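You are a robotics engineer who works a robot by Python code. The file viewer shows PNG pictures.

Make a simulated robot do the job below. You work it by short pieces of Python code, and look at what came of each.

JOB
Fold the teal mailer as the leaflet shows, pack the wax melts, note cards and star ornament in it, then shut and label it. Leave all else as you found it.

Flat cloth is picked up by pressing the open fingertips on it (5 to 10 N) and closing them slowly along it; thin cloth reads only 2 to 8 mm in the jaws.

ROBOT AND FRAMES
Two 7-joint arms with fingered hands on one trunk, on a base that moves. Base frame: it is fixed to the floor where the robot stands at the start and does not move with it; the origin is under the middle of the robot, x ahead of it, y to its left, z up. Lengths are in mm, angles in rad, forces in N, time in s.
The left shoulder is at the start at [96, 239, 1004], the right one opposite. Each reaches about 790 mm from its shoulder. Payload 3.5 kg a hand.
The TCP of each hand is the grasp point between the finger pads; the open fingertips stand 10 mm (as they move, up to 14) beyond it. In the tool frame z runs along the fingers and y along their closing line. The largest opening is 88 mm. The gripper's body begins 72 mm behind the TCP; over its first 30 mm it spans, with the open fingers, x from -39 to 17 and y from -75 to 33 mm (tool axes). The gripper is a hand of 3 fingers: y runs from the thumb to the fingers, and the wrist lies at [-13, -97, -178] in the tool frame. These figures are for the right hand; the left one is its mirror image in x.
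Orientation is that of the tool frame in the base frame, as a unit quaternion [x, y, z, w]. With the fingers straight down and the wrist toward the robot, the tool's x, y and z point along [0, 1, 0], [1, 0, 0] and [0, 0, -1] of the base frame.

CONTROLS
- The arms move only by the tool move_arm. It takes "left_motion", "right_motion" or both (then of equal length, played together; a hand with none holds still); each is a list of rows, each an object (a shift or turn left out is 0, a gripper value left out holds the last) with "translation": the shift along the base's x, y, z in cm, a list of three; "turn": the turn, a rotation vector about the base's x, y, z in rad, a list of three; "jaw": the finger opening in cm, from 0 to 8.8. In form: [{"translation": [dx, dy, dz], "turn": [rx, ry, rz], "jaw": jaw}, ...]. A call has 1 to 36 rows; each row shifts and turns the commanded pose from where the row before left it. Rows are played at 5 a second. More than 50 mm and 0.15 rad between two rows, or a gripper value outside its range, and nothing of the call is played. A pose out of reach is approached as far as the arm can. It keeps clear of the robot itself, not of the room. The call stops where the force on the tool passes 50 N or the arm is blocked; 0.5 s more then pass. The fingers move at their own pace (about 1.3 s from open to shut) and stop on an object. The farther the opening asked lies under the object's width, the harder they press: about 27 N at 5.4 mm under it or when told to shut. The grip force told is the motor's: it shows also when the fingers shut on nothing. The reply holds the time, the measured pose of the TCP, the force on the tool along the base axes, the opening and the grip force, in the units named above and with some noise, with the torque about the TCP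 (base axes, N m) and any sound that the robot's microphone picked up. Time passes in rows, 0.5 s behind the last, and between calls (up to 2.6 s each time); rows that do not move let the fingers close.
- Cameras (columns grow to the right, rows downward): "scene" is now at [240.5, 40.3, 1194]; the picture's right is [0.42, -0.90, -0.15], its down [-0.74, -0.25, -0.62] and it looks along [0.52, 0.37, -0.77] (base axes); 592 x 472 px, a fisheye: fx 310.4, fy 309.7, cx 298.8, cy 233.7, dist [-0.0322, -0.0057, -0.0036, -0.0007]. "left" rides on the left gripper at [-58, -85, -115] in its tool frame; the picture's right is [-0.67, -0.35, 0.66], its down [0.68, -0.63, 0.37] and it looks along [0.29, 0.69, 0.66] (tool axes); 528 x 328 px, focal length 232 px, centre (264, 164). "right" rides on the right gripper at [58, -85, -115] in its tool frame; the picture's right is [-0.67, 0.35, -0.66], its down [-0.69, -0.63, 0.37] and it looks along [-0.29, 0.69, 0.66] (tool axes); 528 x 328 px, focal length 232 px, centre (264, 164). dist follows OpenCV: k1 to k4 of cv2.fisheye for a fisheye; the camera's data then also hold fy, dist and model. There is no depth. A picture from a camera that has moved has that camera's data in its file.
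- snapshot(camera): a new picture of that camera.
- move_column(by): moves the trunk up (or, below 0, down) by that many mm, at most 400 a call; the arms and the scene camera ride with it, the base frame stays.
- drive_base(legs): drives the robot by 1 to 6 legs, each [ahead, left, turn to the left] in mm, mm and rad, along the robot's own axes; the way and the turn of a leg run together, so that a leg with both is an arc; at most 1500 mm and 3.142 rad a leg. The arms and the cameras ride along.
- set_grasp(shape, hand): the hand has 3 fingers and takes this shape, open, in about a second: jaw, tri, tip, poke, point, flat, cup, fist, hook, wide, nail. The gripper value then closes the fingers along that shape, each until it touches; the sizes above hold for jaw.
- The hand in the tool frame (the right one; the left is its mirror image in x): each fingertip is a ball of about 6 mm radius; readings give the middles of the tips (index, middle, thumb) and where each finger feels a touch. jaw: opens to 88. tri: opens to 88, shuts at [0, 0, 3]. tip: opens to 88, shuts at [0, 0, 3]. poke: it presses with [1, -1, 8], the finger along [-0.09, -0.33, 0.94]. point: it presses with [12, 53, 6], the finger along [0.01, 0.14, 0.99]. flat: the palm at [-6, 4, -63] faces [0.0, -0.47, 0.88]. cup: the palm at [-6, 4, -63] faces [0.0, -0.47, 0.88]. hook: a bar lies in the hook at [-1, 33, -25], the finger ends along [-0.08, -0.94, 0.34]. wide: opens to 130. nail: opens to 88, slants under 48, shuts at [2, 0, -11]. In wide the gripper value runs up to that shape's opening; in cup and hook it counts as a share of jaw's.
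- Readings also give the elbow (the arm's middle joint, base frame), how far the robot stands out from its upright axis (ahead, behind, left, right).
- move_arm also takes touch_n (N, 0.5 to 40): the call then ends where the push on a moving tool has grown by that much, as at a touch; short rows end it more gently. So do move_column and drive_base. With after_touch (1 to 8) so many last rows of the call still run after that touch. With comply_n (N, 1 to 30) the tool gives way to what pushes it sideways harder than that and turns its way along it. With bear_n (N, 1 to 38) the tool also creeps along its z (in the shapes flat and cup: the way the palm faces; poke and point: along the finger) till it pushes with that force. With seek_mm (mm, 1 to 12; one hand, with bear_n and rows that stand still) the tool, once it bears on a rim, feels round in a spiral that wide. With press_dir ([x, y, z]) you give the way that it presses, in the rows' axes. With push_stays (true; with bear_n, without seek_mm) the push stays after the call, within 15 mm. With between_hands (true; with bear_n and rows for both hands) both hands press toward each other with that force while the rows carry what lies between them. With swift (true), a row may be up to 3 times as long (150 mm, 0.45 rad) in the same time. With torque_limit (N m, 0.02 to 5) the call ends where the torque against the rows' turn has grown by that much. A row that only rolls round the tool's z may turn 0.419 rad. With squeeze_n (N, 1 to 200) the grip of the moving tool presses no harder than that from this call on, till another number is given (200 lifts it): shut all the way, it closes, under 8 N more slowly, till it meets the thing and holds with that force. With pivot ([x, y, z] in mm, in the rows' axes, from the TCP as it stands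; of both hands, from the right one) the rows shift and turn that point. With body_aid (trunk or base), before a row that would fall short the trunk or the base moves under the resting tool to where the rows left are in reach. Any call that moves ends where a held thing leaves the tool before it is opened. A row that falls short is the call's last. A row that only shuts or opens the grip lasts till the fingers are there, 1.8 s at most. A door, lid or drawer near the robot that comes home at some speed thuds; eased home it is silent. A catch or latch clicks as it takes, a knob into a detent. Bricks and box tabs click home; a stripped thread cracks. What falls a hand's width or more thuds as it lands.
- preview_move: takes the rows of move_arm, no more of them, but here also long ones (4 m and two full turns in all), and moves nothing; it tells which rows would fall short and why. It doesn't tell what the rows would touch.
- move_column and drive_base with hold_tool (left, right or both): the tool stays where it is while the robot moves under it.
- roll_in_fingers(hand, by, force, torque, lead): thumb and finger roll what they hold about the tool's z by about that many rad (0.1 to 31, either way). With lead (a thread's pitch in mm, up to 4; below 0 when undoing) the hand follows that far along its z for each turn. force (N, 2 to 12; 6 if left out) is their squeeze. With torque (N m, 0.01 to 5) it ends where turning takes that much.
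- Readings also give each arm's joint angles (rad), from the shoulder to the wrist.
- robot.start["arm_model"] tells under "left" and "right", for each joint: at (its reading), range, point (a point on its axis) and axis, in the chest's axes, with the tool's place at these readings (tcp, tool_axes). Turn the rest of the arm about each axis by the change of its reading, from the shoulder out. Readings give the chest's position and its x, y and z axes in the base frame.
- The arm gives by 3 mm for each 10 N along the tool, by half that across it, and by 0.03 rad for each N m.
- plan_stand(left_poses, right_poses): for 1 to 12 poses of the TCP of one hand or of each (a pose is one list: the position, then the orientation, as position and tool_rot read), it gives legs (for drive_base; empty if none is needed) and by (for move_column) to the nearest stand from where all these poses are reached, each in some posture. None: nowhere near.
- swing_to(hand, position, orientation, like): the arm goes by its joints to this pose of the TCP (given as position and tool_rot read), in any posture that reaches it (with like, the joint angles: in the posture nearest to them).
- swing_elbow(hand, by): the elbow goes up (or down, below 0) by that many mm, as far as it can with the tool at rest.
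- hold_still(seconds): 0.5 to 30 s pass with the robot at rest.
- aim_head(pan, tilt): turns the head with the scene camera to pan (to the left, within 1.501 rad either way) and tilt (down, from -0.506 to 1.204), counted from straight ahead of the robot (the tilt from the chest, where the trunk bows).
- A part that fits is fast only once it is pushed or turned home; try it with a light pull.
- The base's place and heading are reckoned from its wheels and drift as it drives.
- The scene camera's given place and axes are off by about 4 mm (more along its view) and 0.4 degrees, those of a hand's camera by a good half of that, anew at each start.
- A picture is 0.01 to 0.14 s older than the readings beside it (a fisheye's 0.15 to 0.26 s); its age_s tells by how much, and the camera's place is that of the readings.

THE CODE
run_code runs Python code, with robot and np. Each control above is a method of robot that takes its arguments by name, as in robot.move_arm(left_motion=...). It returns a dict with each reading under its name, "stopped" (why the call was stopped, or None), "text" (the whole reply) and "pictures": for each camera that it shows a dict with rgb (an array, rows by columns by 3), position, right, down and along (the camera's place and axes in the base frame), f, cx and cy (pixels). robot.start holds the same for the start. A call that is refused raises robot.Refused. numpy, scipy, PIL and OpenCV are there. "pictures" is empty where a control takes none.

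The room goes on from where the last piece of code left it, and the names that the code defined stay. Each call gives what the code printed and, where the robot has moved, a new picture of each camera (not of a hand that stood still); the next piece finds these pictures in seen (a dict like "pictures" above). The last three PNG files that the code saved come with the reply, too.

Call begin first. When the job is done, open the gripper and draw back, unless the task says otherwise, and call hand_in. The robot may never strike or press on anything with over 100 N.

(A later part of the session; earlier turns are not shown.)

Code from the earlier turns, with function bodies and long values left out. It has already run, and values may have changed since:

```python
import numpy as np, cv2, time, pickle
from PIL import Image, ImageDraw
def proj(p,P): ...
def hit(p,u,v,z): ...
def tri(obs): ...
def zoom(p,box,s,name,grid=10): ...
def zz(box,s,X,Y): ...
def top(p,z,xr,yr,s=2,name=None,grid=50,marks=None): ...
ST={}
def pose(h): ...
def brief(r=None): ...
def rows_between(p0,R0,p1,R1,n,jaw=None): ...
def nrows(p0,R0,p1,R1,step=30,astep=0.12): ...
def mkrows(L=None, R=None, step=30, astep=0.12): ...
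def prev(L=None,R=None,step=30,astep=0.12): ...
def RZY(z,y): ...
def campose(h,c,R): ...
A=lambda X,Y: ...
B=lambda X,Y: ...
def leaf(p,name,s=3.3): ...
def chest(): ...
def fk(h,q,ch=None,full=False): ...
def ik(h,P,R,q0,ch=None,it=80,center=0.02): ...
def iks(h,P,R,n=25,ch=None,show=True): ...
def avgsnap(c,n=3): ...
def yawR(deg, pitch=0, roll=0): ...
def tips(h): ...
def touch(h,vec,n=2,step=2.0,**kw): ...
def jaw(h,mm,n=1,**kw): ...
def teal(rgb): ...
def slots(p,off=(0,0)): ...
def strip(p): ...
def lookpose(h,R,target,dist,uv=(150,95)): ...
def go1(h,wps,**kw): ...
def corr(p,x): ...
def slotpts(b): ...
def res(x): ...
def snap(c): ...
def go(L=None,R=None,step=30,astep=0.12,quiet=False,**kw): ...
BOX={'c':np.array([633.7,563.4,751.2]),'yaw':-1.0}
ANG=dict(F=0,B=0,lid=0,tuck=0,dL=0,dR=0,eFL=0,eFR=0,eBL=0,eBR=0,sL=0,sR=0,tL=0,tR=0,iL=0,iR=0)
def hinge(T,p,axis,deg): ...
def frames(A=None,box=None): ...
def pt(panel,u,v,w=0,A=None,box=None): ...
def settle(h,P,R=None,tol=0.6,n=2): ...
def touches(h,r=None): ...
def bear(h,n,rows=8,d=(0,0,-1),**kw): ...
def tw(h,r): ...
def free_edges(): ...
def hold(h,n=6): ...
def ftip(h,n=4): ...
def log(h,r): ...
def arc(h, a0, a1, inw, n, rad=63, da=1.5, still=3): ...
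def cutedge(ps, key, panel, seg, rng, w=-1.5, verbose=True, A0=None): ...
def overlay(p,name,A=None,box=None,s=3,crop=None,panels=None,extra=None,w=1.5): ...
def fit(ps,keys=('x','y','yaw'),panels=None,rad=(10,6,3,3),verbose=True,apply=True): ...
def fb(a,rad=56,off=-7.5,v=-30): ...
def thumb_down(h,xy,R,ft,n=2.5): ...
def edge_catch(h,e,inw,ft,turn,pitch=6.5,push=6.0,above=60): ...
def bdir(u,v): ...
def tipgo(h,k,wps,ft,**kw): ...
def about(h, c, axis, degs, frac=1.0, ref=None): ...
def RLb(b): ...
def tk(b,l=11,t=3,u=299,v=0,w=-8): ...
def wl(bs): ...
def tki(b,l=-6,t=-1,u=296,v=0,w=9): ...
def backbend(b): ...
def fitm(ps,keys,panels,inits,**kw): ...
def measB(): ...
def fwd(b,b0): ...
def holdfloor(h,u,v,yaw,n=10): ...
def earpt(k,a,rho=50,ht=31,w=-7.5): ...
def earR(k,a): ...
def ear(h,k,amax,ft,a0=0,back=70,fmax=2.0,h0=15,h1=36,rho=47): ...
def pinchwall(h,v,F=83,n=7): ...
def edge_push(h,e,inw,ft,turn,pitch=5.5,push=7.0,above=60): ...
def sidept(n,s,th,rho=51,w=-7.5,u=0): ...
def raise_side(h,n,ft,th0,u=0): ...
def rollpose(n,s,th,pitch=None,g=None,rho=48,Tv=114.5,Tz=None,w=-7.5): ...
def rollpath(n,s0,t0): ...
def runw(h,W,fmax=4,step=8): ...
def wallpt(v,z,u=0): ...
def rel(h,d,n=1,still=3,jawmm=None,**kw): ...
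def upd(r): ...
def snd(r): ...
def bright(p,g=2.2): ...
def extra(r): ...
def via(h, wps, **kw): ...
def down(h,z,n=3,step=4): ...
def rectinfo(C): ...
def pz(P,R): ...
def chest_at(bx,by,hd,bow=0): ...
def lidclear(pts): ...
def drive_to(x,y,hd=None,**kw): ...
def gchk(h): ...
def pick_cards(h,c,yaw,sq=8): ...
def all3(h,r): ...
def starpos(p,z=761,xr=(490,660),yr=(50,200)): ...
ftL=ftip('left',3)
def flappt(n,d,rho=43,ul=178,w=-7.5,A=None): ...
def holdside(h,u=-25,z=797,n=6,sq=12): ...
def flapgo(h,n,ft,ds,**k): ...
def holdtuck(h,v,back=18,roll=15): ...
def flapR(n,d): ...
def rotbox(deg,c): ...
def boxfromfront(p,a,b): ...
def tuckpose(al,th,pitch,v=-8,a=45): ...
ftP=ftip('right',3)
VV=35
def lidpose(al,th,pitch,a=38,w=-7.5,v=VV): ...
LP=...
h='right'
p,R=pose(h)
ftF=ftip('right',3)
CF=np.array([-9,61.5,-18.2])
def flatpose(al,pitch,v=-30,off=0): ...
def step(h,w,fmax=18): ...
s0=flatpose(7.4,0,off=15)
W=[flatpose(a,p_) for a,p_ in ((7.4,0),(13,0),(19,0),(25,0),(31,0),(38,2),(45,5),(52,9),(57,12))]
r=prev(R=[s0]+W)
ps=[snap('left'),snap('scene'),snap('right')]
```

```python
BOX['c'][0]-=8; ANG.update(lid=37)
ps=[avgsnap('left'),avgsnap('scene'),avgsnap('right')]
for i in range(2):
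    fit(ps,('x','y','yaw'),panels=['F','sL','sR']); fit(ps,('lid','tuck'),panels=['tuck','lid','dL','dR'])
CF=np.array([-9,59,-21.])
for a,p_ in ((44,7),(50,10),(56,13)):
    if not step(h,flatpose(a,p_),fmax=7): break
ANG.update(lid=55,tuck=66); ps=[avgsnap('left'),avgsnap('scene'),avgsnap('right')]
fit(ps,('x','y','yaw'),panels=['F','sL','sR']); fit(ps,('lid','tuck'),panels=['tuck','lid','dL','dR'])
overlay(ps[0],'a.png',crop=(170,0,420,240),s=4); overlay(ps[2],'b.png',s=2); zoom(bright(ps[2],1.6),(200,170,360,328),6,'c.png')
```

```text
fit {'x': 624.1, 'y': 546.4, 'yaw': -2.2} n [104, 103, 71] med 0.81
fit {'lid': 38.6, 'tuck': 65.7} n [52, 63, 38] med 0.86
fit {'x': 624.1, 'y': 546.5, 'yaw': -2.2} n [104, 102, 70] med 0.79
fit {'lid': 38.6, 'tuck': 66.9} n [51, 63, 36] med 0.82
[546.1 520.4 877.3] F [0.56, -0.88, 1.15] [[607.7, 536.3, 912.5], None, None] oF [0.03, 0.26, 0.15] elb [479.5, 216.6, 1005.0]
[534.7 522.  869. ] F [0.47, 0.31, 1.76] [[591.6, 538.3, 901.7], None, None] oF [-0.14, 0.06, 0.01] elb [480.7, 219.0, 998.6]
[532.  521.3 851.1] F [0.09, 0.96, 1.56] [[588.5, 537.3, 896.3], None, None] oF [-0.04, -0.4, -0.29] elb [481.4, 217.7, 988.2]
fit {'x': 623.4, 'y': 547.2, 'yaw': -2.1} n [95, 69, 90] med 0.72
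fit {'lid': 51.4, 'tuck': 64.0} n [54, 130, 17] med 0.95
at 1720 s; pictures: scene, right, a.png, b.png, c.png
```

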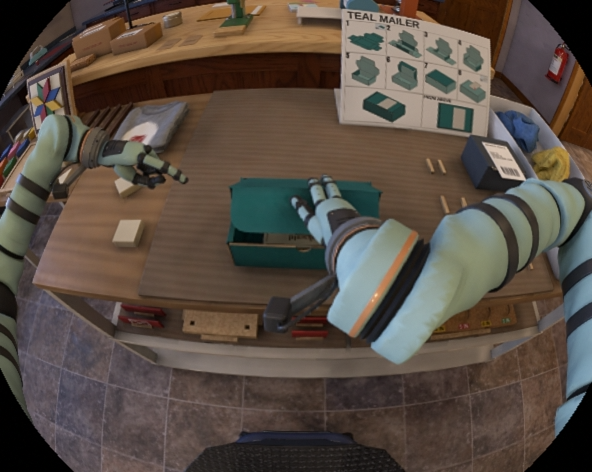

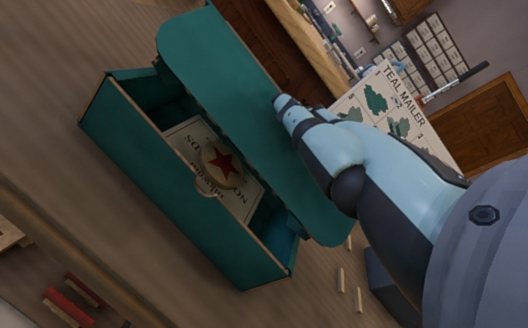

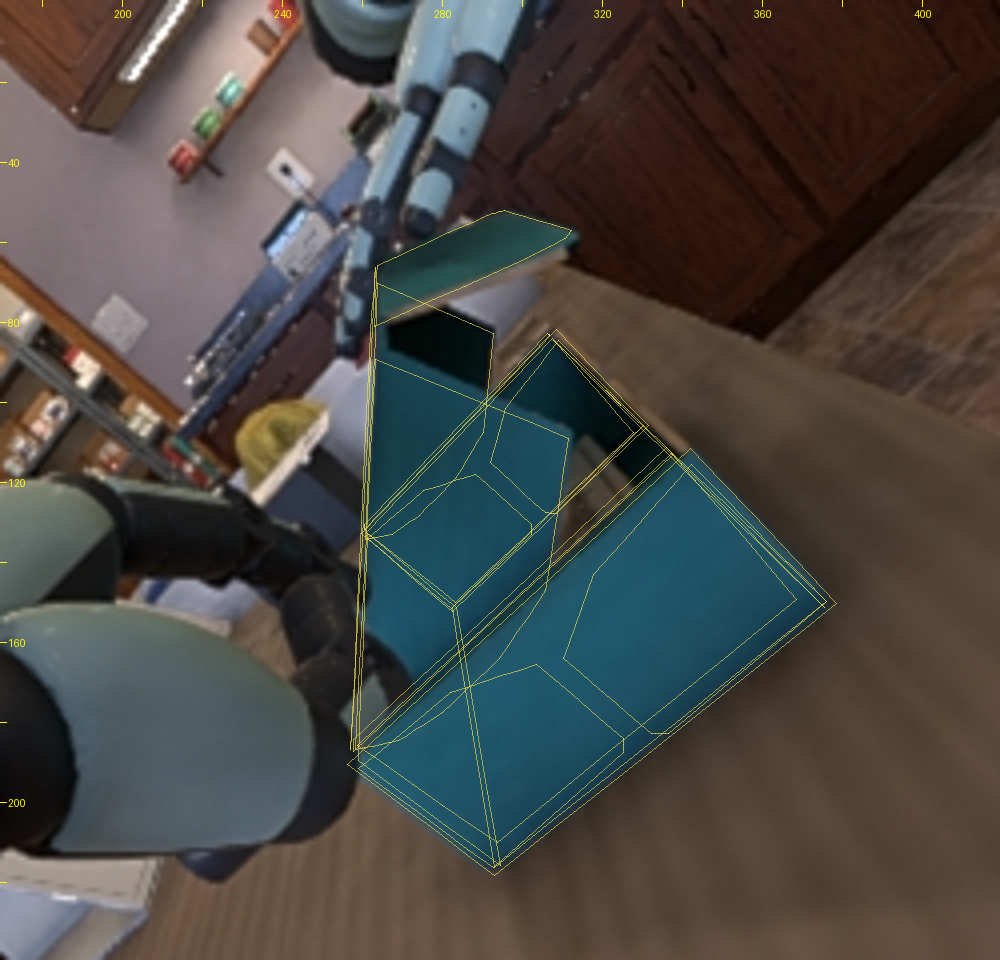

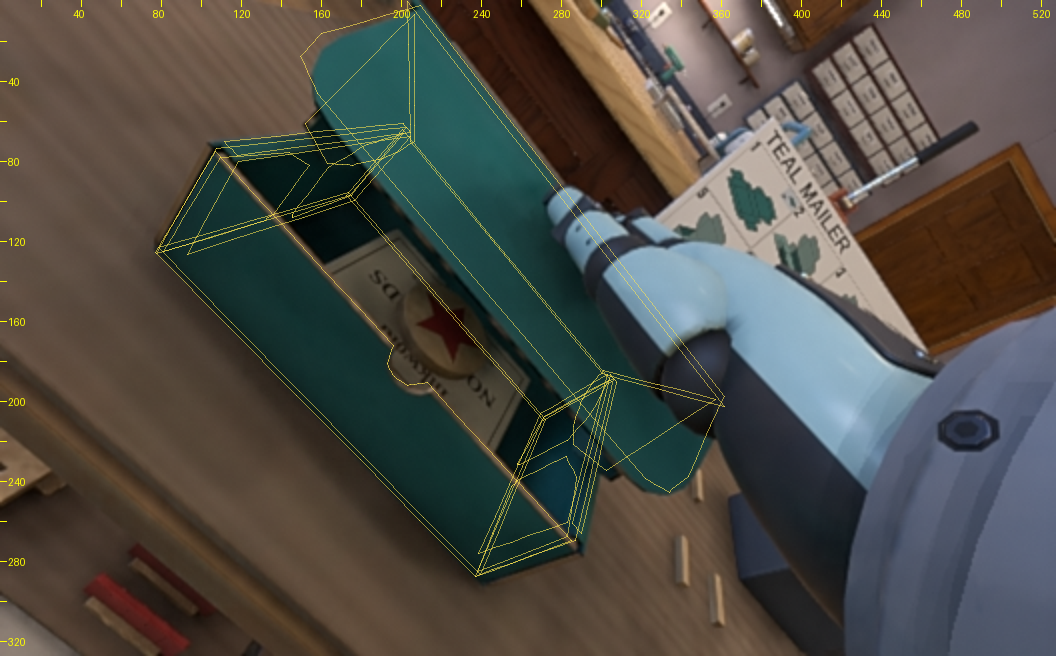

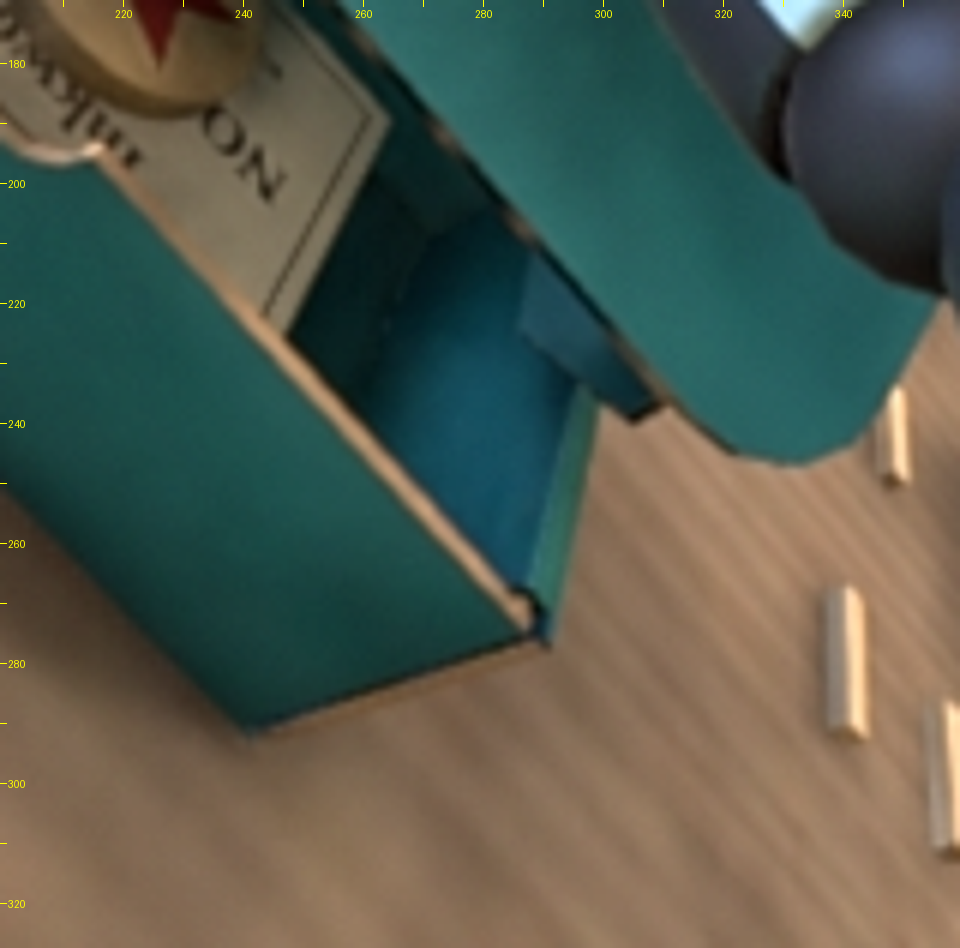

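```python
import inspect
r=upd(robot.hold_still(seconds=0.5)); print(r['text'])
ps=avgsnap('scene'); pl=avgsnap('left'); pr=snap('right')
overlay(ps,'a.png',s=3,crop=(200,100,560,400),panels=['lid','tuck','dL','dR','F'])
overlay(pl,'b.png',s=2,panels=['lid','tuck','dL','dR','F'])
Image.fromarray(pr['rgb']).resize((1056,656)).save('c.png')
print(ftP, ftL, ftF)
```

```text
t: 1720.1
left_position: [639.7, 771.5, 851.8]
left_tool_rot: [0.976, 0.015, 0.002, 0.216]
left_wrist_force: [-0.1, -0.2, -0.4]
left_mean force: [0.4, -0.16, 0.25]
left_moment: [0.0, -0.03, -0.02]
left_finger_gap: 80.6
left_gripper_force: 0.0
left_shape: point
left_fingertips: [[-11.2, 53.9, 0.6], [8.6, -6.2, -47.7], [-15.3, 26.7, -23.7]]
left_joint angles: [1.051, 1.065, -0.319, 1.485, 2.621, -1.653, -0.576]
left_elbow: [380.2, 1012.8, 893.5]
right_position: [531.9, 521.3, 851.1]
right_tool_rot: [0.665, 0.738, 0.084, 0.077]
right_wrist_force: [0.0, -0.2, 2.2]
right_mean force: [0.12, 0.52, 1.73]
right_moment: [-0.01, -0.11, 0.03]
right_finger_gap: 80.7
right_gripper_force: 0.2
right_shape: flat
right_fingertips: [[10.1, 81.4, -20.7], [-9.5, 88.9, -16.0], [34.0, 47.6, -38.8]]
right_touch: [[9.8, 65.4, -29.0], -, -]
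right_joint angles: [1.719, 0.81, -1.175, 2.429, 1.583, -2.346, 2.595]
right_elbow: [481.7, 222.2, 988.6]
trunk travel left (down, up): [-89.0, 365.0]
robot x, y, heading: [64.2, 557.9, -0.003]
stands out: [643.0, 264.0, 531.0, 399.0]
chest position: [139.8, 557.9, 997.5]
chest axes: [[0.9383, -0.0016, -0.3458], [0.0014, 1.0, -0.0009], [0.3458, 0.0004, 0.9383]]
head pan, tilt: [0.0, 0.6]
stops so far: 2, the hardest at 55 N
[[  2.2   -0.9    3.2 ]
 [ -7.    -3.6  -39.7 ]
 [  5.6   -2.67 -33.63]] [[-12.2   53.2    0.3 ]
 [  7.8   -5.6  -47.8 ]
 [-15.23  25.83 -22.5 ]] [[ 10.23  80.73 -20.8 ]
 [ -8.93  86.8  -13.3 ]
 [ 33.87  47.73 -39.17]]
at 1720 s; pictures: scene, right, a.png, b.png, c.png
```

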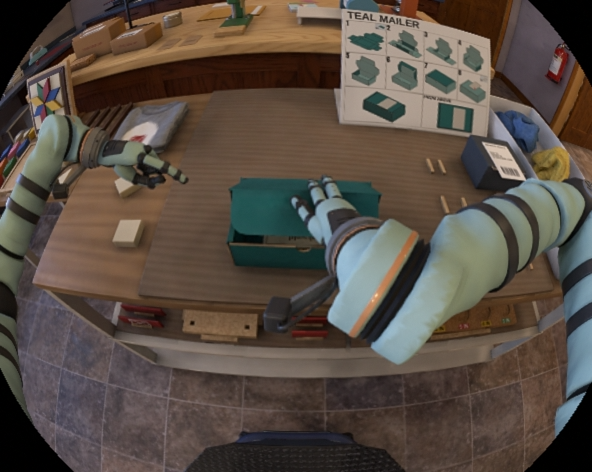

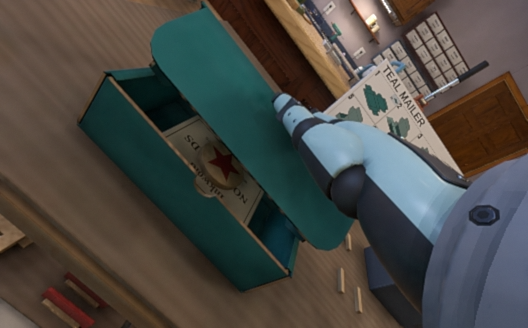

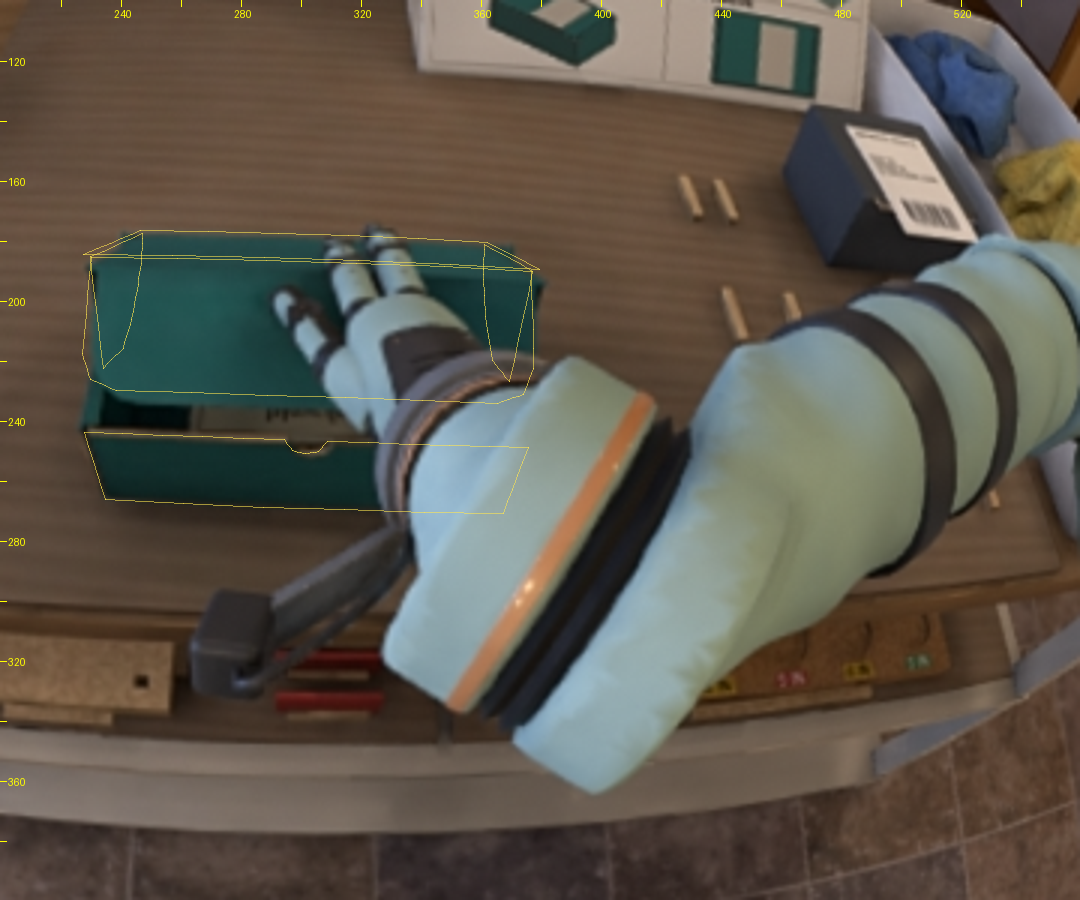

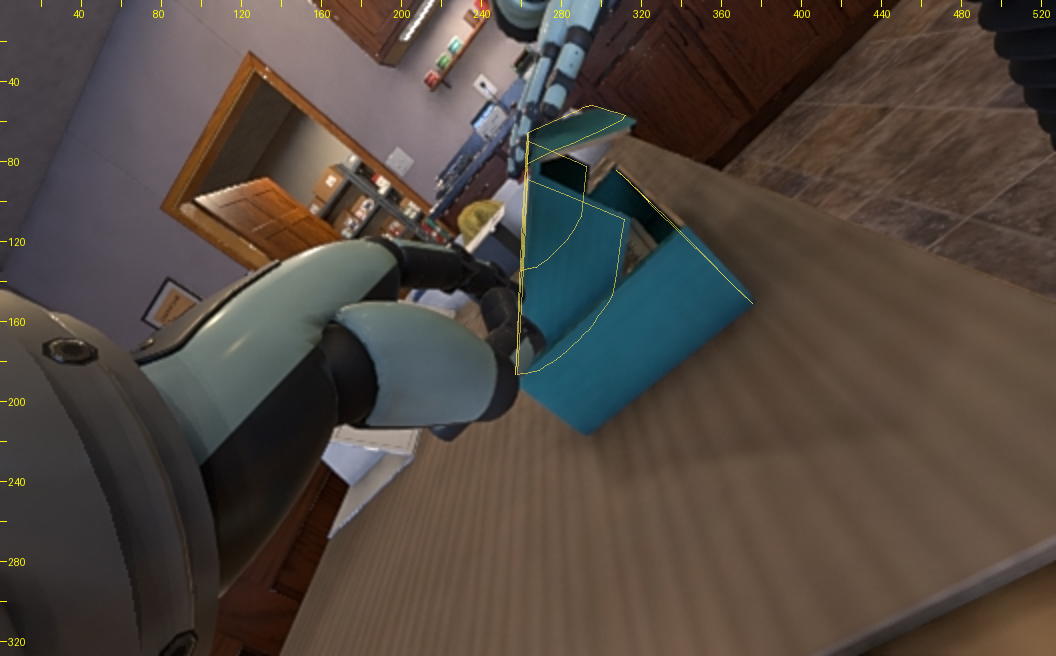

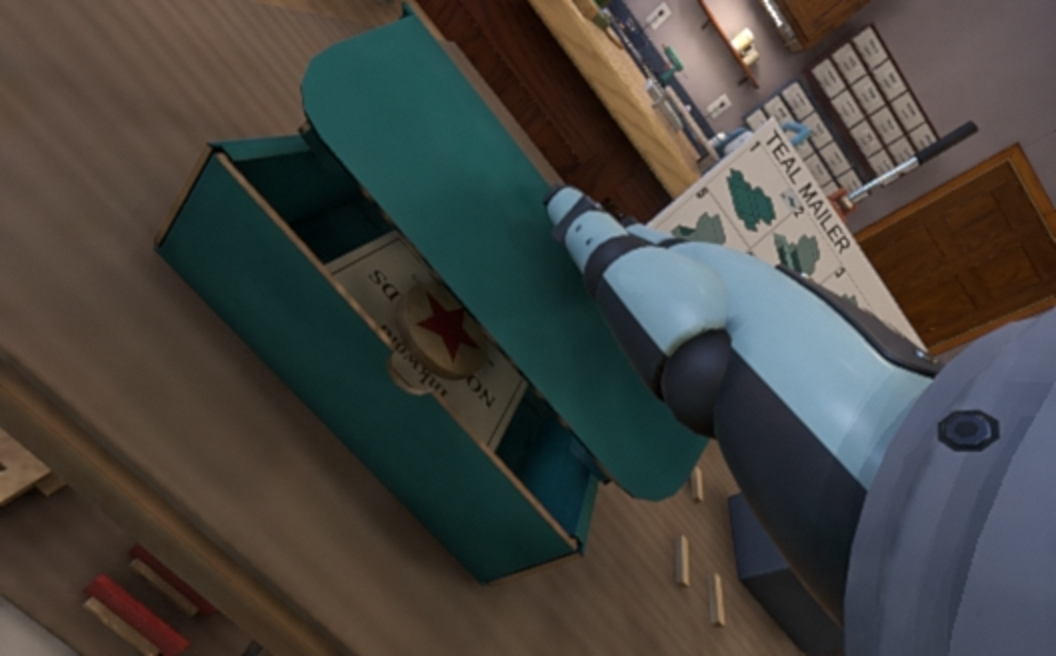

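```python
fit([ps,pl,pr],('lid','tuck'),['tuck','lid','dL','dR'])
print(robot.start['arm_model']['right'])
ftPL=ftP*np.array([-1,1,1])
def lidpress(al,rr,pitch=20,v=10,off=0,hd=-90,roll=0):
    P=pt('lid',129+rr,v,-7.5-off,A={'lid':90+al-ANG['B']}); R=yawR(hd,pitch,roll)
    return P-R.apply(ftPL[0]),R
print(lidpress(50,40)[0], lidpress(60,40)[0], lidpress(70,40)[0])
print(prev(L=[lidpress(50,40,off=40),lidpress(50,40),lidpress(70,40)]))
for pit in (30,40,50):
    w=lidpose(61,107,pit,a=48,v=0); print(pit,w[0]); print(prev(R=[w]))
```

```text
fit {'lid': 53.0, 'tuck': 64.1} n [126, 59, 19] med 0.99
{'at': [1.31842, 2.00102, -0.64001, 2.30767, -1.93801, 1.35839, -2.62951], 'range': [[-1.15192, 2.96706], [-0.40143, 2.56563], [-2.56563, 2.56563], [0.03491, 2.51327], [-2.86234, 2.86234], [-2.86234, 2.86234], [-3.00197, 3.00197]], 'point': [[36.9, -173.3, 0.5], [56.2, -236.3, 14.8], [44.8, -321.0, 44.0], [40.4, -515.4, 130.2], [112.7, -468.1, 171.8], [240.4, -329.6, 219.7], [286.1, -329.5, 189.0]], 'axis': [[-0.0007, -0.9554, 0.2953], [-0.2471, -0.2859, -0.9258], [-0.1266, -0.9378, 0.3234], [-0.623, 0.3289, 0.7097], [0.6567, 0.7128, 0.2462], [0.1787, 0.755, -0.6309], [0.8303, 0.0003, -0.5573]], 'slides': [False, False, False, False, False, False, False], 'tcp': [390.2, -316.8, 83.4], 'tool_axes': [[-0.0002, 1.0, 0.0002], [0.9448, 0.0001, 0.3277], [0.3277, 0.0002, -0.9448]]}
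[667.24 555.89 848.26] [662.17 556.08 843.3 ] [658.04 556.23 837.53]
every row is in reach
left fingertips at the last pose, as now bent (base frame): [[648.0, 504.0, 855.0], [667.0, 575.0, 880.0], [644.0, 537.0, 868.0]]
{'stopped': None, 'text': 'every row is in reach\nleft fingertips at the last pose, as now bent (base frame): [[648.0, 504.0, 855.0], [667.0, 575.0, 880.0], [644.0, 537.0, 868.0]]', 'every row is in reach': '', 'left fingertips at the last pose, as now bent (base frame)': [[648.0, 504.0, 855.0], [667.0, 575.0, 880.0], [644.0, 537.0, 868.0]], 'pictures': {}}
30 [560.86 547.19 833.38]
every row is in reach
right fingertips at the last pose, as now bent (base frame): [[618.0, 568.0, 891.0], [630.0, 550.0, 891.0], [577.0, 585.0, 891.0]]
{'stopped': None, 'text': 'every row is in reach\nright fingertips at the last pose, as now bent (base frame): [[618.0, 568.0, 891.0], [630.0, 550.0, 891.0], [577.0, 585.0, 891.0]]', 'every row is in reach': '', 'right fingertips at the last pose, as now bent (base frame)': [[618.0, 568.0, 891.0], [630.0, 550.0, 891.0], [577.0, 585.0, 891.0]], 'pictures': {}}
40 [560.32 547.1  833.18]
every row is in reach
right fingertips at the last pose, as now bent (base frame): [[607.0, 565.0, 900.0], [618.0, 548.0, 902.0], [566.0, 583.0, 893.0]]
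{'stopped': None, 'text': 'every row is in reach\nright fingertips at the last pose, as now bent (base frame): [[607.0, 565.0, 900.0], [618.0, 548.0, 902.0], [566.0, 583.0, 893.0]]', 'every row is in reach': '', 'right fingertips at the last pose, as now bent (base frame)': [[607.0, 565.0, 900.0], [618.0, 548.0, 902.0], [566.0, 583.0, 893.0]], 'pictures': {}}
50 [559.82 547.01 832.9 ]
every row is in reach
right fingertips at the last pose, as now bent (base frame): [[594.0, 564.0, 907.0], [606.0, 546.0, 911.0], [555.0, 581.0, 894.0]]
{'stopped': None, 'text': 'every row is in reach\nright fingertips at the last pose, as now bent (base frame): [[594.0, 564.0, 907.0], [606.0, 546.0, 911.0], [555.0, 581.0, 894.0]]', 'every row is in reach': '', 'right fingertips at the last pose, as now bent (base frame)': [[594.0, 564.0, 907.0], [606.0, 546.0, 911.0], [555.0, 581.0, 894.0]], 'pictures': {}}
at 1720 s; pictures: scene
```

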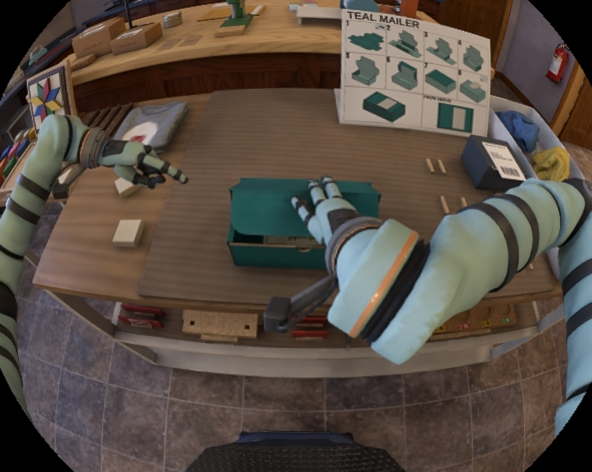

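```python
for ro in (15,-15): print(ro, yawR(-90,20,ro).apply([0,0,1]))
ro=15 if yawR(-90,20,15).apply([0,0,1])[0]<0 else -15
RO=ro
r=upd(robot.set_grasp(shape='poke',hand='left')); print(r['left_fingertips'], r['left_finger_gap'])
w1=lidpress(52,42,off=25,roll=RO)
P0,R0=pose('left')
wps=[(np.array([670,720,900.]),w1[1]),(np.array([w1[0][0],w1[0][1]+20,900.]),w1[1]),w1]
print(prev(L=wps)['text'])
r=via('left',wps); brief(r)
ps=avgsnap('scene'); pl=avgsnap('left')
overlay(ps,'a.png',s=3,crop=(200,100,560,400),panels=['lid','tuck','F'])
overlay(pl,'b.png',s=2,panels=['lid','tuck','F'])
```

```text
15 [ 0.24 -0.34 -0.91]
-15 [-0.24 -0.34 -0.91]
[[-1.1, 3.9, 3.9], [7.7, -3.4, -36.7], [-11.4, 2.1, -32.9]] 0.2
every row is in reach
left fingertips at the last pose, as now bent (base frame): [[679.0, 548.0, 865.0], [697.0, 568.0, 898.0], [678.0, 562.0, 901.0]]
every row is in reach
left fingertips at the last pose, as now bent (base frame): [[679.0, 548.0, 865.0], [697.0, 568.0, 898.0], [678.0, 562.0, 901.0]]
t=1726.6 stop=None
 L p=[680.3 555.5 867.3] z=[-0.24 -0.35 -0.91] y=[ 0.09 -0.94  0.34] F=[-0.3 -0.6 -0.3] gap=0.2 gf=0.1
 R p=[531.3 519.9 850.6] z=[ 0.22  0.02 -0.97] y=[0.97 0.1  0.22] F=[ 1.2 -0.7  0.8] gap=80.5 gf=0.0
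  | right_touch: [[10.6, 66.8, -30.8], -, -]
  | left joints allow a turn about the tool's z of: [0.524, -2.967]
  | stops so far: 2, the hardest at 55 N
at 1727 s; pictures: scene, right, left, a.png, b.png
```

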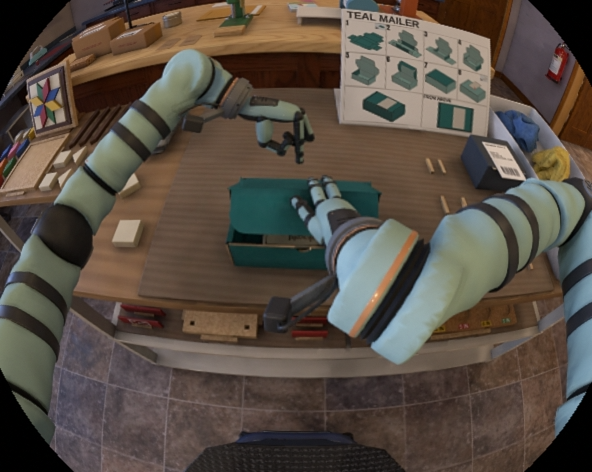

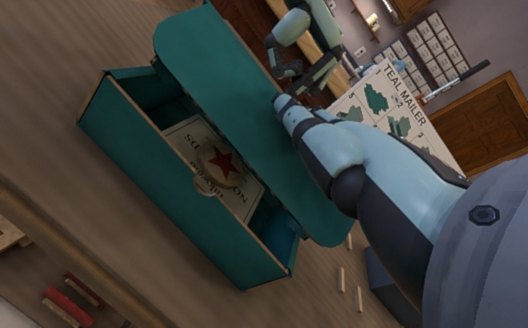

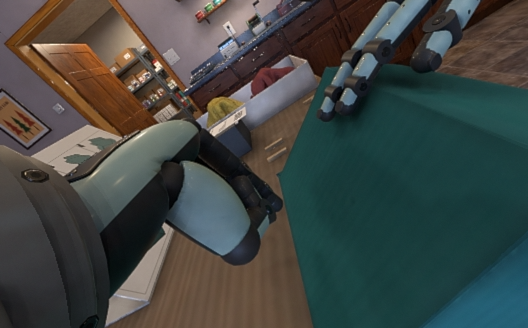

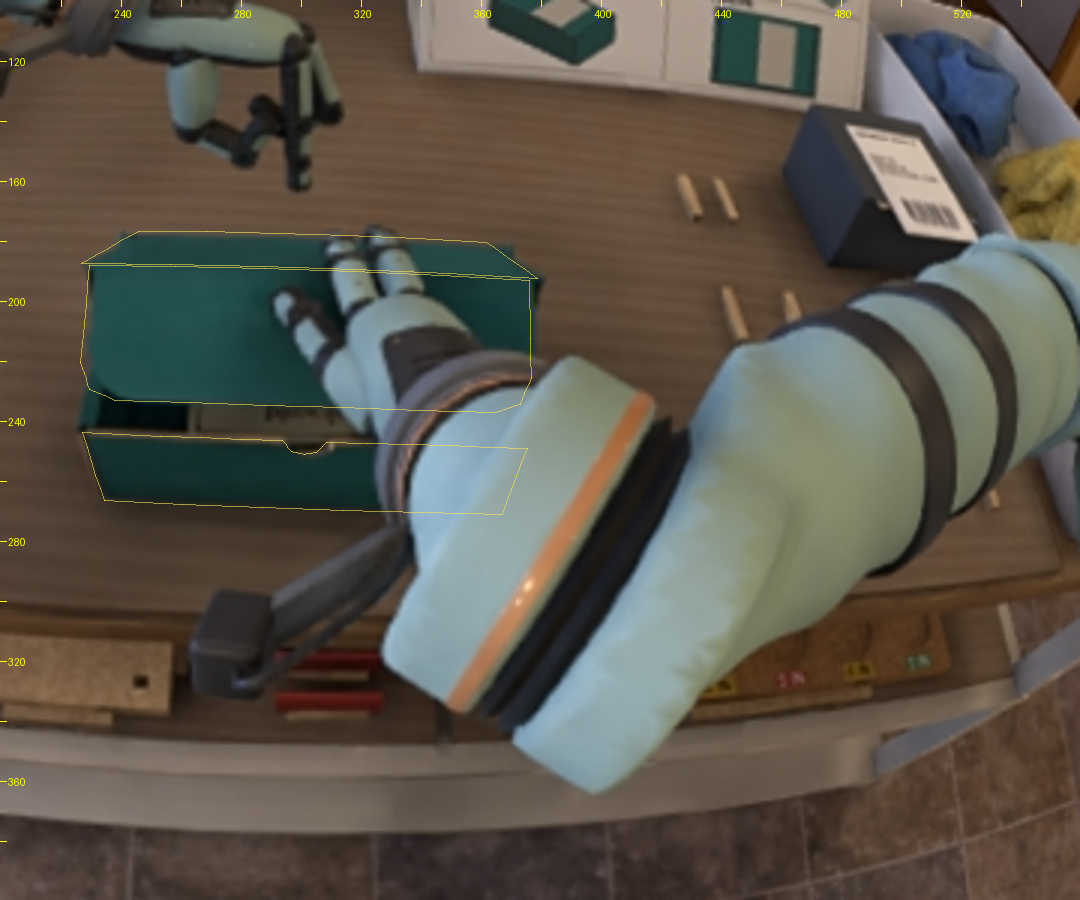

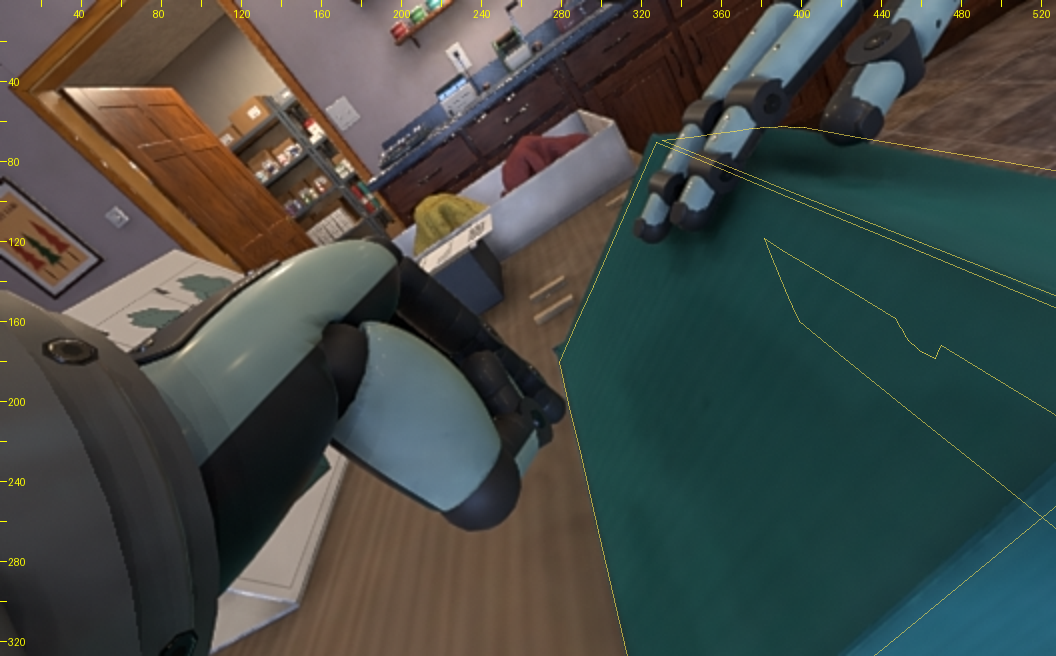

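```python
print(ftip('left'))
RR=40
for off in (10,5,2,0):
    ok=step('left',lidpress(52,RR,off=off,roll=RO),fmax=10)
    if not ok: break
print(ftip('left'))
```

```text
[[ -2.2   0.5   3.3]
 [  7.9  -3.1 -38.8]
 [ -5.   -2.5 -33.9]]
[674.1 556.1 854.9] F [0.4, -0.38, -0.17] None oF [0.38, -0.04, 1.3] elb [482.4, 862.9, 916.5]
[669.4 556.8 851.6] F [-0.09, -0.04, -0.23] None oF [0.36, 0.44, 1.04] elb [476.1, 861.9, 908.5]
[667.8 554.4 846.3] F [0.14, 0.03, -0.08] None oF [0.08, 0.04, 0.63] elb [478.9, 867.0, 909.6]
[666.9 555.9 846.8] F [-0.11, 0.11, -0.44] None oF [0.33, 0.28, 1.32] elb [475.6, 865.5, 909.9]
[[ -2.2   0.5   3.3]
 [  7.9  -3.1 -38.8]
 [ -5.   -2.5 -33.9]]
at 1736 s; pictures: scene, left
```

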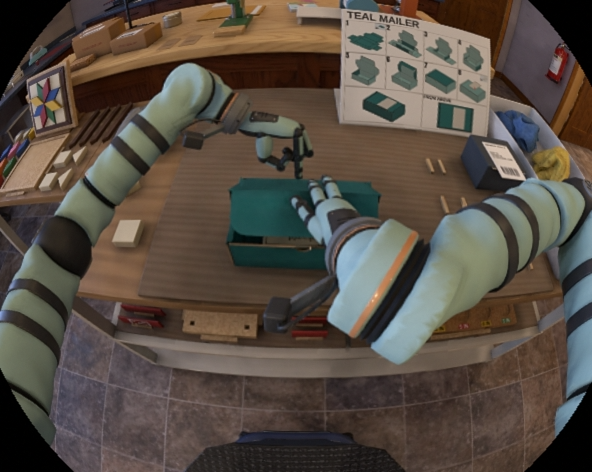

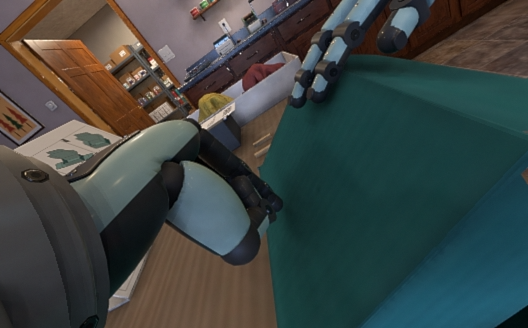

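```python
def mf(sec=0.6):
    r=upd(robot.hold_still(seconds=sec)); return np.array(r['left_mean force']),np.array(r['right_mean force']),r
def nudge(h,d,sec=0.6):
    r=upd(robot.move_arm(**{h+'_motion':[{'translation':[float(x)/10 for x in d]}]}))
    fl,fr,r=mf(sec); print(h,pose(h)[0],'FL',fl,'FR',fr, [l for l in r['text'].split('\n') if 'sound' in l or 'heard' in l]); return fl,fr
nl=np.array([np.cos(np.radians(53)),0,np.sin(np.radians(53))])
for i in range(5):
    fl,fr=nudge('left',-1.5*nl)
    if np.linalg.norm(fl)>3.0: break
ps=avgsnap('scene'); pl=avgsnap('left'); pr=avgsnap('right')
fit([ps,pl,pr],('lid','tuck'),['tuck','lid','dL','dR'])
overlay(pr,'a.png',s=2,panels=['lid','tuck','F'])
```

```text
left [666.6 555.4 846.4] FL [-0.14  0.2   0.06] FR [0.31 0.31 0.73] []
left [665.2 556.  845.8] FL [ 0.07  0.23 -0.27] FR [ 0.11 -0.03  1.35] []
left [664.7 557.3 844.2] FL [1.78 0.27 2.67] FR [-0.16  0.18 -0.03] []
fit {'lid': 54.6, 'tuck': 64.9} n [122, 47, 20] med 1.01
at 1740 s; pictures: scene, right, left, a.png
```

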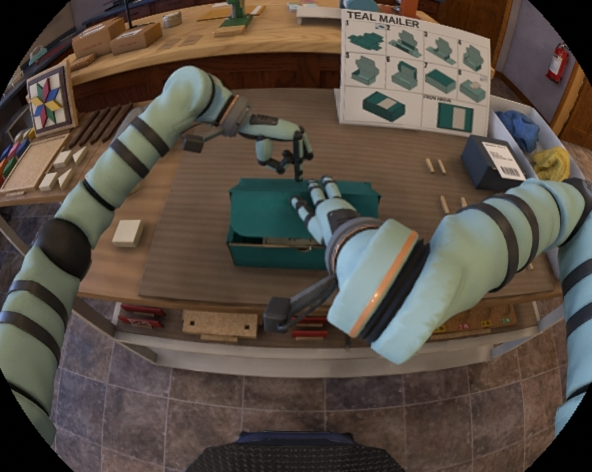

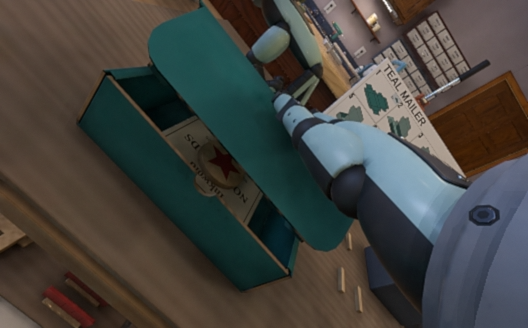

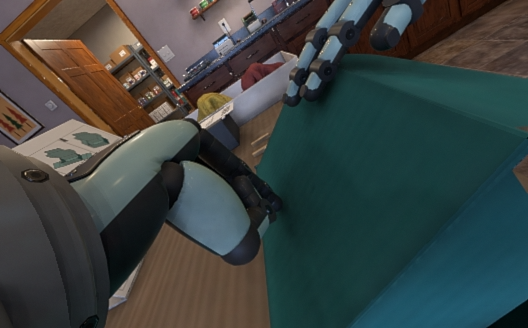

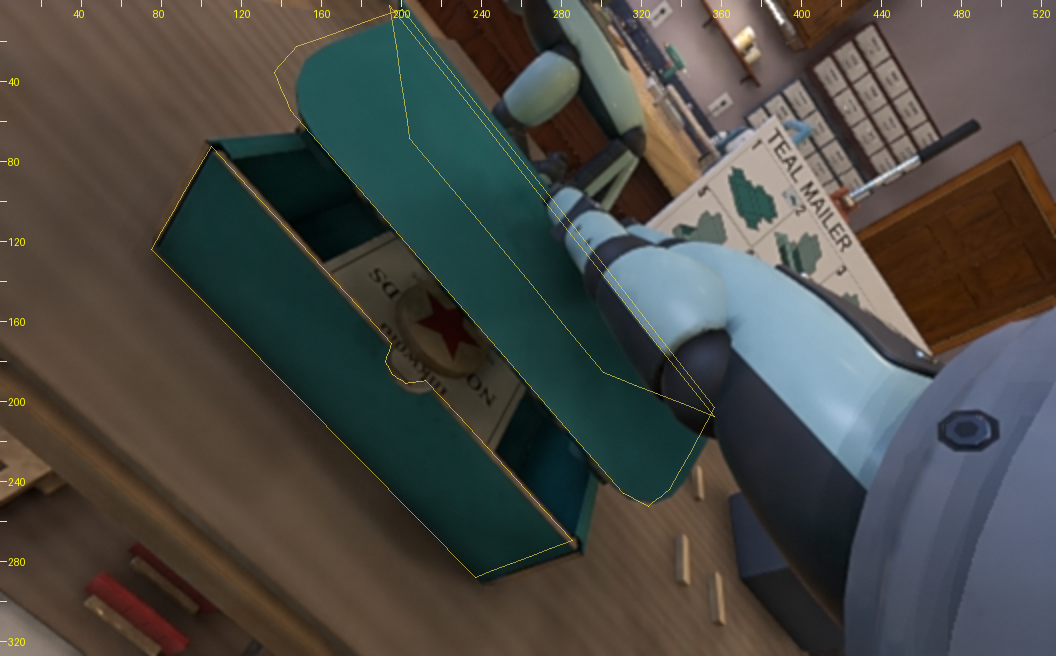

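```python
def tuckpress(al,th,pitch,a=46,w=-7.5,v=0,hd=0):
    P=pt('tuck',257+a,v,w,A={'lid':90+al-ANG['B'],'tuck':th}); R=yawR(hd,pitch)
    return P-R.apply(ftP[0]),R
P0,R0=pose('right')
for th in (64,75,85,95,107): print(th,tuckpress(56,th,30)[0])
w0=tuckpress(54,64,20,w=-22)
print(w0[0])
wps=[(P0+[0,5,25],R0),(np.array([528,545,900.]),yawR(0,15)),w0,tuckpress(56,64,20),tuckpress(56,85,30),tuckpress(58,107,40)]
print(prev(R=wps)['text'])
```

```text
64 [540.05 548.06 871.78]
75 [543.99 547.91 863.77]
85 [548.85 547.73 857.26]
95 [554.76 547.51 851.69]
107 [563.   547.2  846.49]
[535.83 548.24 889.87]
right hand would fall short: row 7 (row 7: joint 7 at its end (1 is at the shoulder); short by 6.0 mm and 0.07 rad; another posture of the arm reaches the last pose; with body_aid the robot looks for a place from which the rows are in reach)
right fingertips at the last pose, as now bent (base frame): [[609.0, 559.0, 910.0], [618.0, 540.0, 913.0], [572.0, 583.0, 903.0]]
right hand would fall short: row 7 (row 7: joint 7 at its end (1 is at the shoulder); short by 6.0 mm and 0.07 rad; another posture of the arm reaches the last pose; with body_aid the robot looks for a place from which the rows are in reach)
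right fingertips at the last pose, as now bent (base frame): [[609.0, 559.0, 910.0], [618.0, 540.0, 913.0], [572.0, 583.0, 903.0]]
at 1740 s; pictures: scene
```

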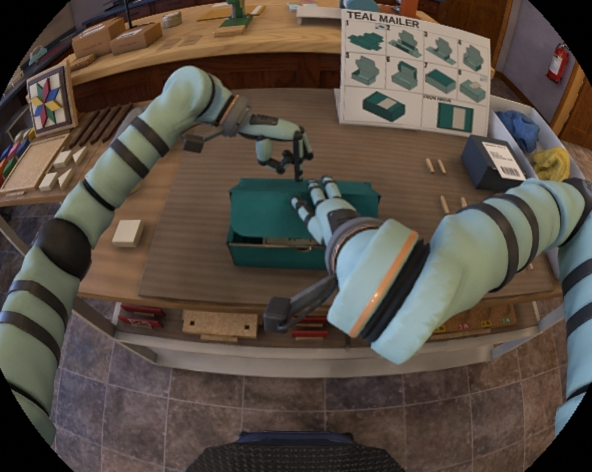

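```python
import io,contextlib
def pq(**k):
    with contextlib.redirect_stdout(io.StringIO()): t=prev(**k)['text']
    return t.split('\n')[0][:200]
for hd in (6,10,15,25):
  for p0 in (15,25):
    wps=[(P0+[0,5,22],R0),(np.array([532,540,890.]),yawR(hd,p0)),tuckpress(54,64,p0,w=-20,hd=hd),tuckpress(56,64,p0,hd=hd),tuckpress(56,85,30,hd=hd),tuckpress(58,107,40,hd=hd),tuckpress(62,107,40,hd=hd),tuckpress(62,107,40,hd=hd,w=-25)]
    print(hd,p0,pq(R=wps))
```

```text
6 15 every row is in reach
6 25 every row is in reach
10 15 every row is in reach
10 25 every row is in reach
15 15 every row is in reach
15 25 every row is in reach
25 15 every row is in reach
25 25 every row is in reach
at 1740 s; pictures: scene
```

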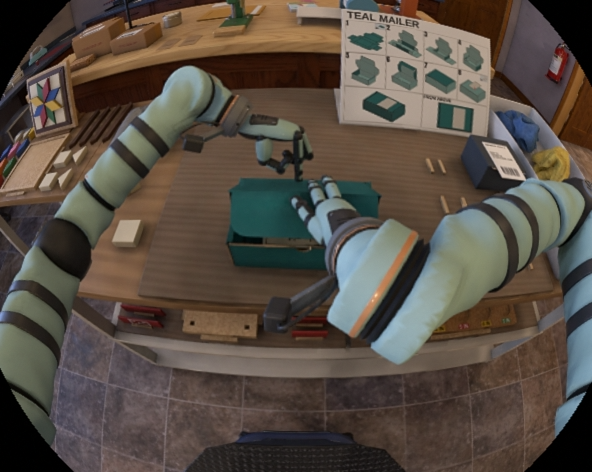

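```python
HD=10
wps=[(P0+[0,5,22],R0),(np.array([532,540,908.]),yawR(HD,20))]
print(pq(R=wps))
r=via('right',wps); brief(r)
r=upd(robot.set_grasp(shape='poke',hand='right')); brief(r)
r=via('right',[tuckpress(54,64,20,w=-20,hd=HD)]); brief(r)
print(mf()[:2], ftip('right'))
ps=avgsnap('scene'); pl=avgsnap('left'); pr=avgsnap('right')
fit([ps,pl,pr],('lid','tuck'),['tuck','lid','dL','dR'])
overlay(pr,'a.png',s=2,panels=['lid','tuck','F'])
```

```text
every row is in reach
t=1742.1 stop=None
 L p=[664.6 557.2 844.2] z=[-0.25 -0.34 -0.91] y=[ 0.08 -0.94  0.33] F=[ 0.8 -0.1  1.6] gap=0.2 gf=0.0
 R p=[532.5 541.  908. ] z=[ 0.34  0.06 -0.94] y=[0.93 0.16 0.34] F=[ 0.6  0.  -0.5] gap=0.2 gf=0.1
  | left_touch: [[-4.1, 3.8, 8.6], -, -]
  | right joints allow a turn about the tool's z of: [0.175, -3.142]
  | stops so far: 2, the hardest at 55 N
t=1743.0 stop=None
 L p=[664.7 557.1 844. ] z=[-0.25 -0.34 -0.91] y=[ 0.08 -0.94  0.33] F=[ 1.5 -0.4  1.4] gap=0.2 gf=0.1
 R p=[532.5 540.9 907.6] z=[ 0.34  0.06 -0.94] y=[0.93 0.16 0.34] F=[-0.5  0.3  0.3] gap=0.2 gf=0.1
  | left_touch: [[-3.6, 2.1, 7.5], -, -]
  | stops so far: 2, the hardest at 55 N
t=1743.7 stop=None
 L p=[664.6 557.  844.3] z=[-0.25 -0.34 -0.91] y=[ 0.08 -0.94  0.33] F=[ 1.6 -1.1  1.9] gap=0.2 gf=0.0
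 R p=[536.9 547.9 887.7] z=[ 0.34  0.06 -0.94] y=[0.93 0.17 0.34] F=[-0.2  0.2  0.1] gap=0.2 gf=0.1
  | left_touch: [[-3.6, 0.8, 7.2], -, -]
  | right joints allow a turn about the tool's z of: [0.175, -5.934]
  | stops so far: 2, the hardest at 55 N
(array([ 1.4 , -0.58,  2.45]), array([-0.06, -0.09,  0.18])) [[  1.2   0.    2.2]
 [ -7.8  -2.7 -38.7]
 [  4.8  -3.4 -33.8]]
fit {'lid': 53.3, 'tuck': 63.2} n [119, 53, 25] med 0.98
at 1746 s; pictures: scene, right, a.png
```

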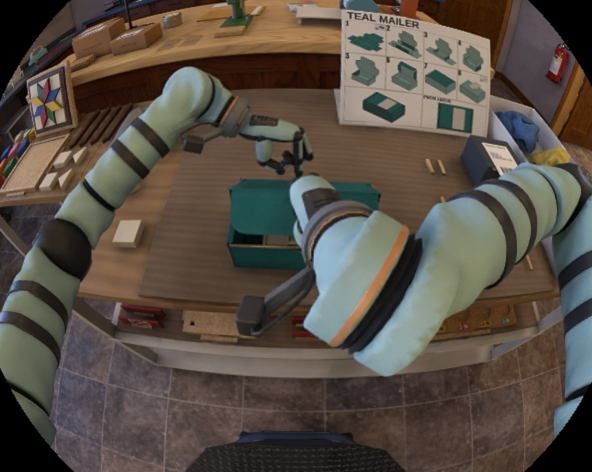

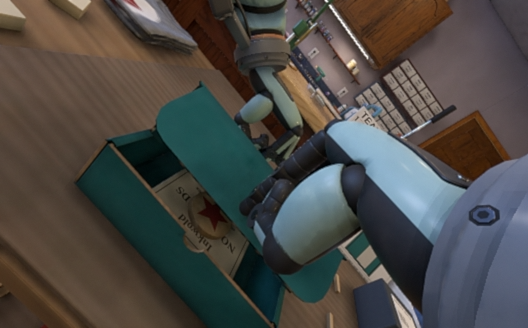

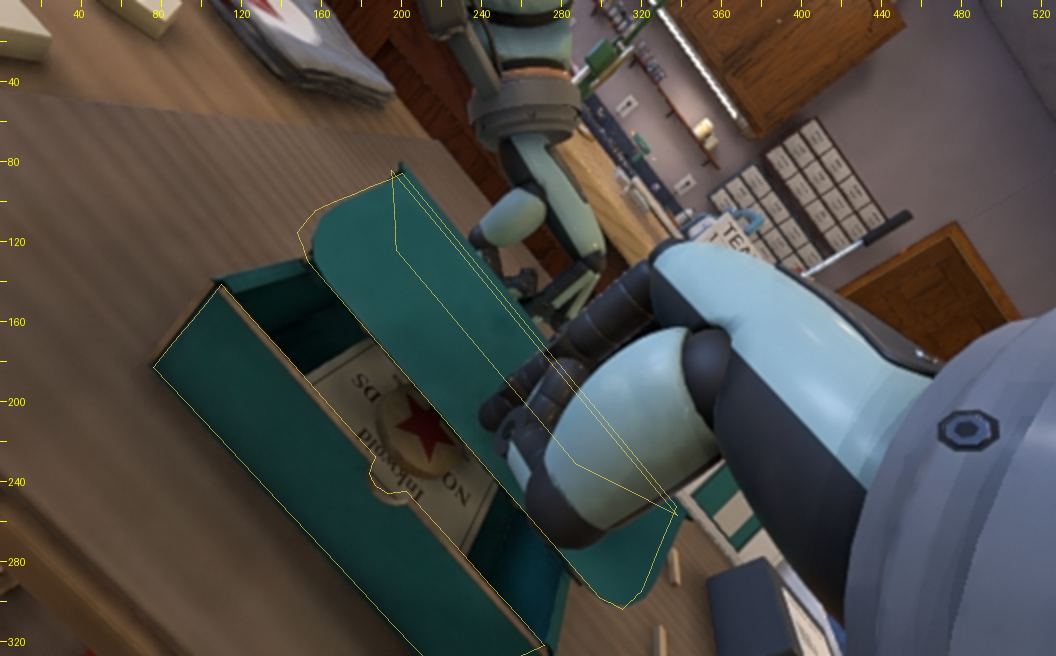

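```python
def st2(h,w):
    r=go1(h,[w],step=5,astep=0.06,quiet=True); fl,fr,r2=mf(0.5)
    print(h,pose(h)[0],'FL',fl,'FR',fr,'Lp',pose('left')[0]); return fl,fr,r['bad']
for th,pit in ((64,20),(72,22),(80,26),(88,30)):
    fl,fr,bad=st2('right',tuckpress(53,th,pit,hd=HD))
    if bad or np.linalg.norm(fr)>9: break
ANG['tuck']=88;ANG['lid']=55
ps=avgsnap('scene'); pl=avgsnap('left'); pr=avgsnap('right')
fit([ps,pl,pr],('lid','tuck'),['tuck','lid','dL','dR'])
overlay(pr,'a.png',s=2,panels=['lid','tuck','F'])
overlay(ps,'b.png',s=4,crop=(200,140,420,300),panels=['lid','tuck','F'])
```

```text
right [545.1 549.6 880. ] FL [ 1.24 -0.38  1.36] FR [-0.88  0.37  0.47] Lp [664.4 557.2 844. ]
right [545.  547.1 873.3] FL [ 0.17 -0.44  0.22] FR [-0.98  0.62  0.9 ] Lp [664.  556.1 844.4]
right [549.3 547.3 868.4] FL [ 0.44 -0.36  0.49] FR [-0.72  0.19  1.27] Lp [664.  556.  844.3]
right [552.8 546.8 862.8] FL [-0.4   0.22  0.12] FR [-0.93 -0.43  1.33] Lp [664.  556.  844.4]
fit {'lid': 55.8, 'tuck': 81.3} n [123, 58, 25] med 1.17
at 1752 s; pictures: scene, right, a.png, b.png
```

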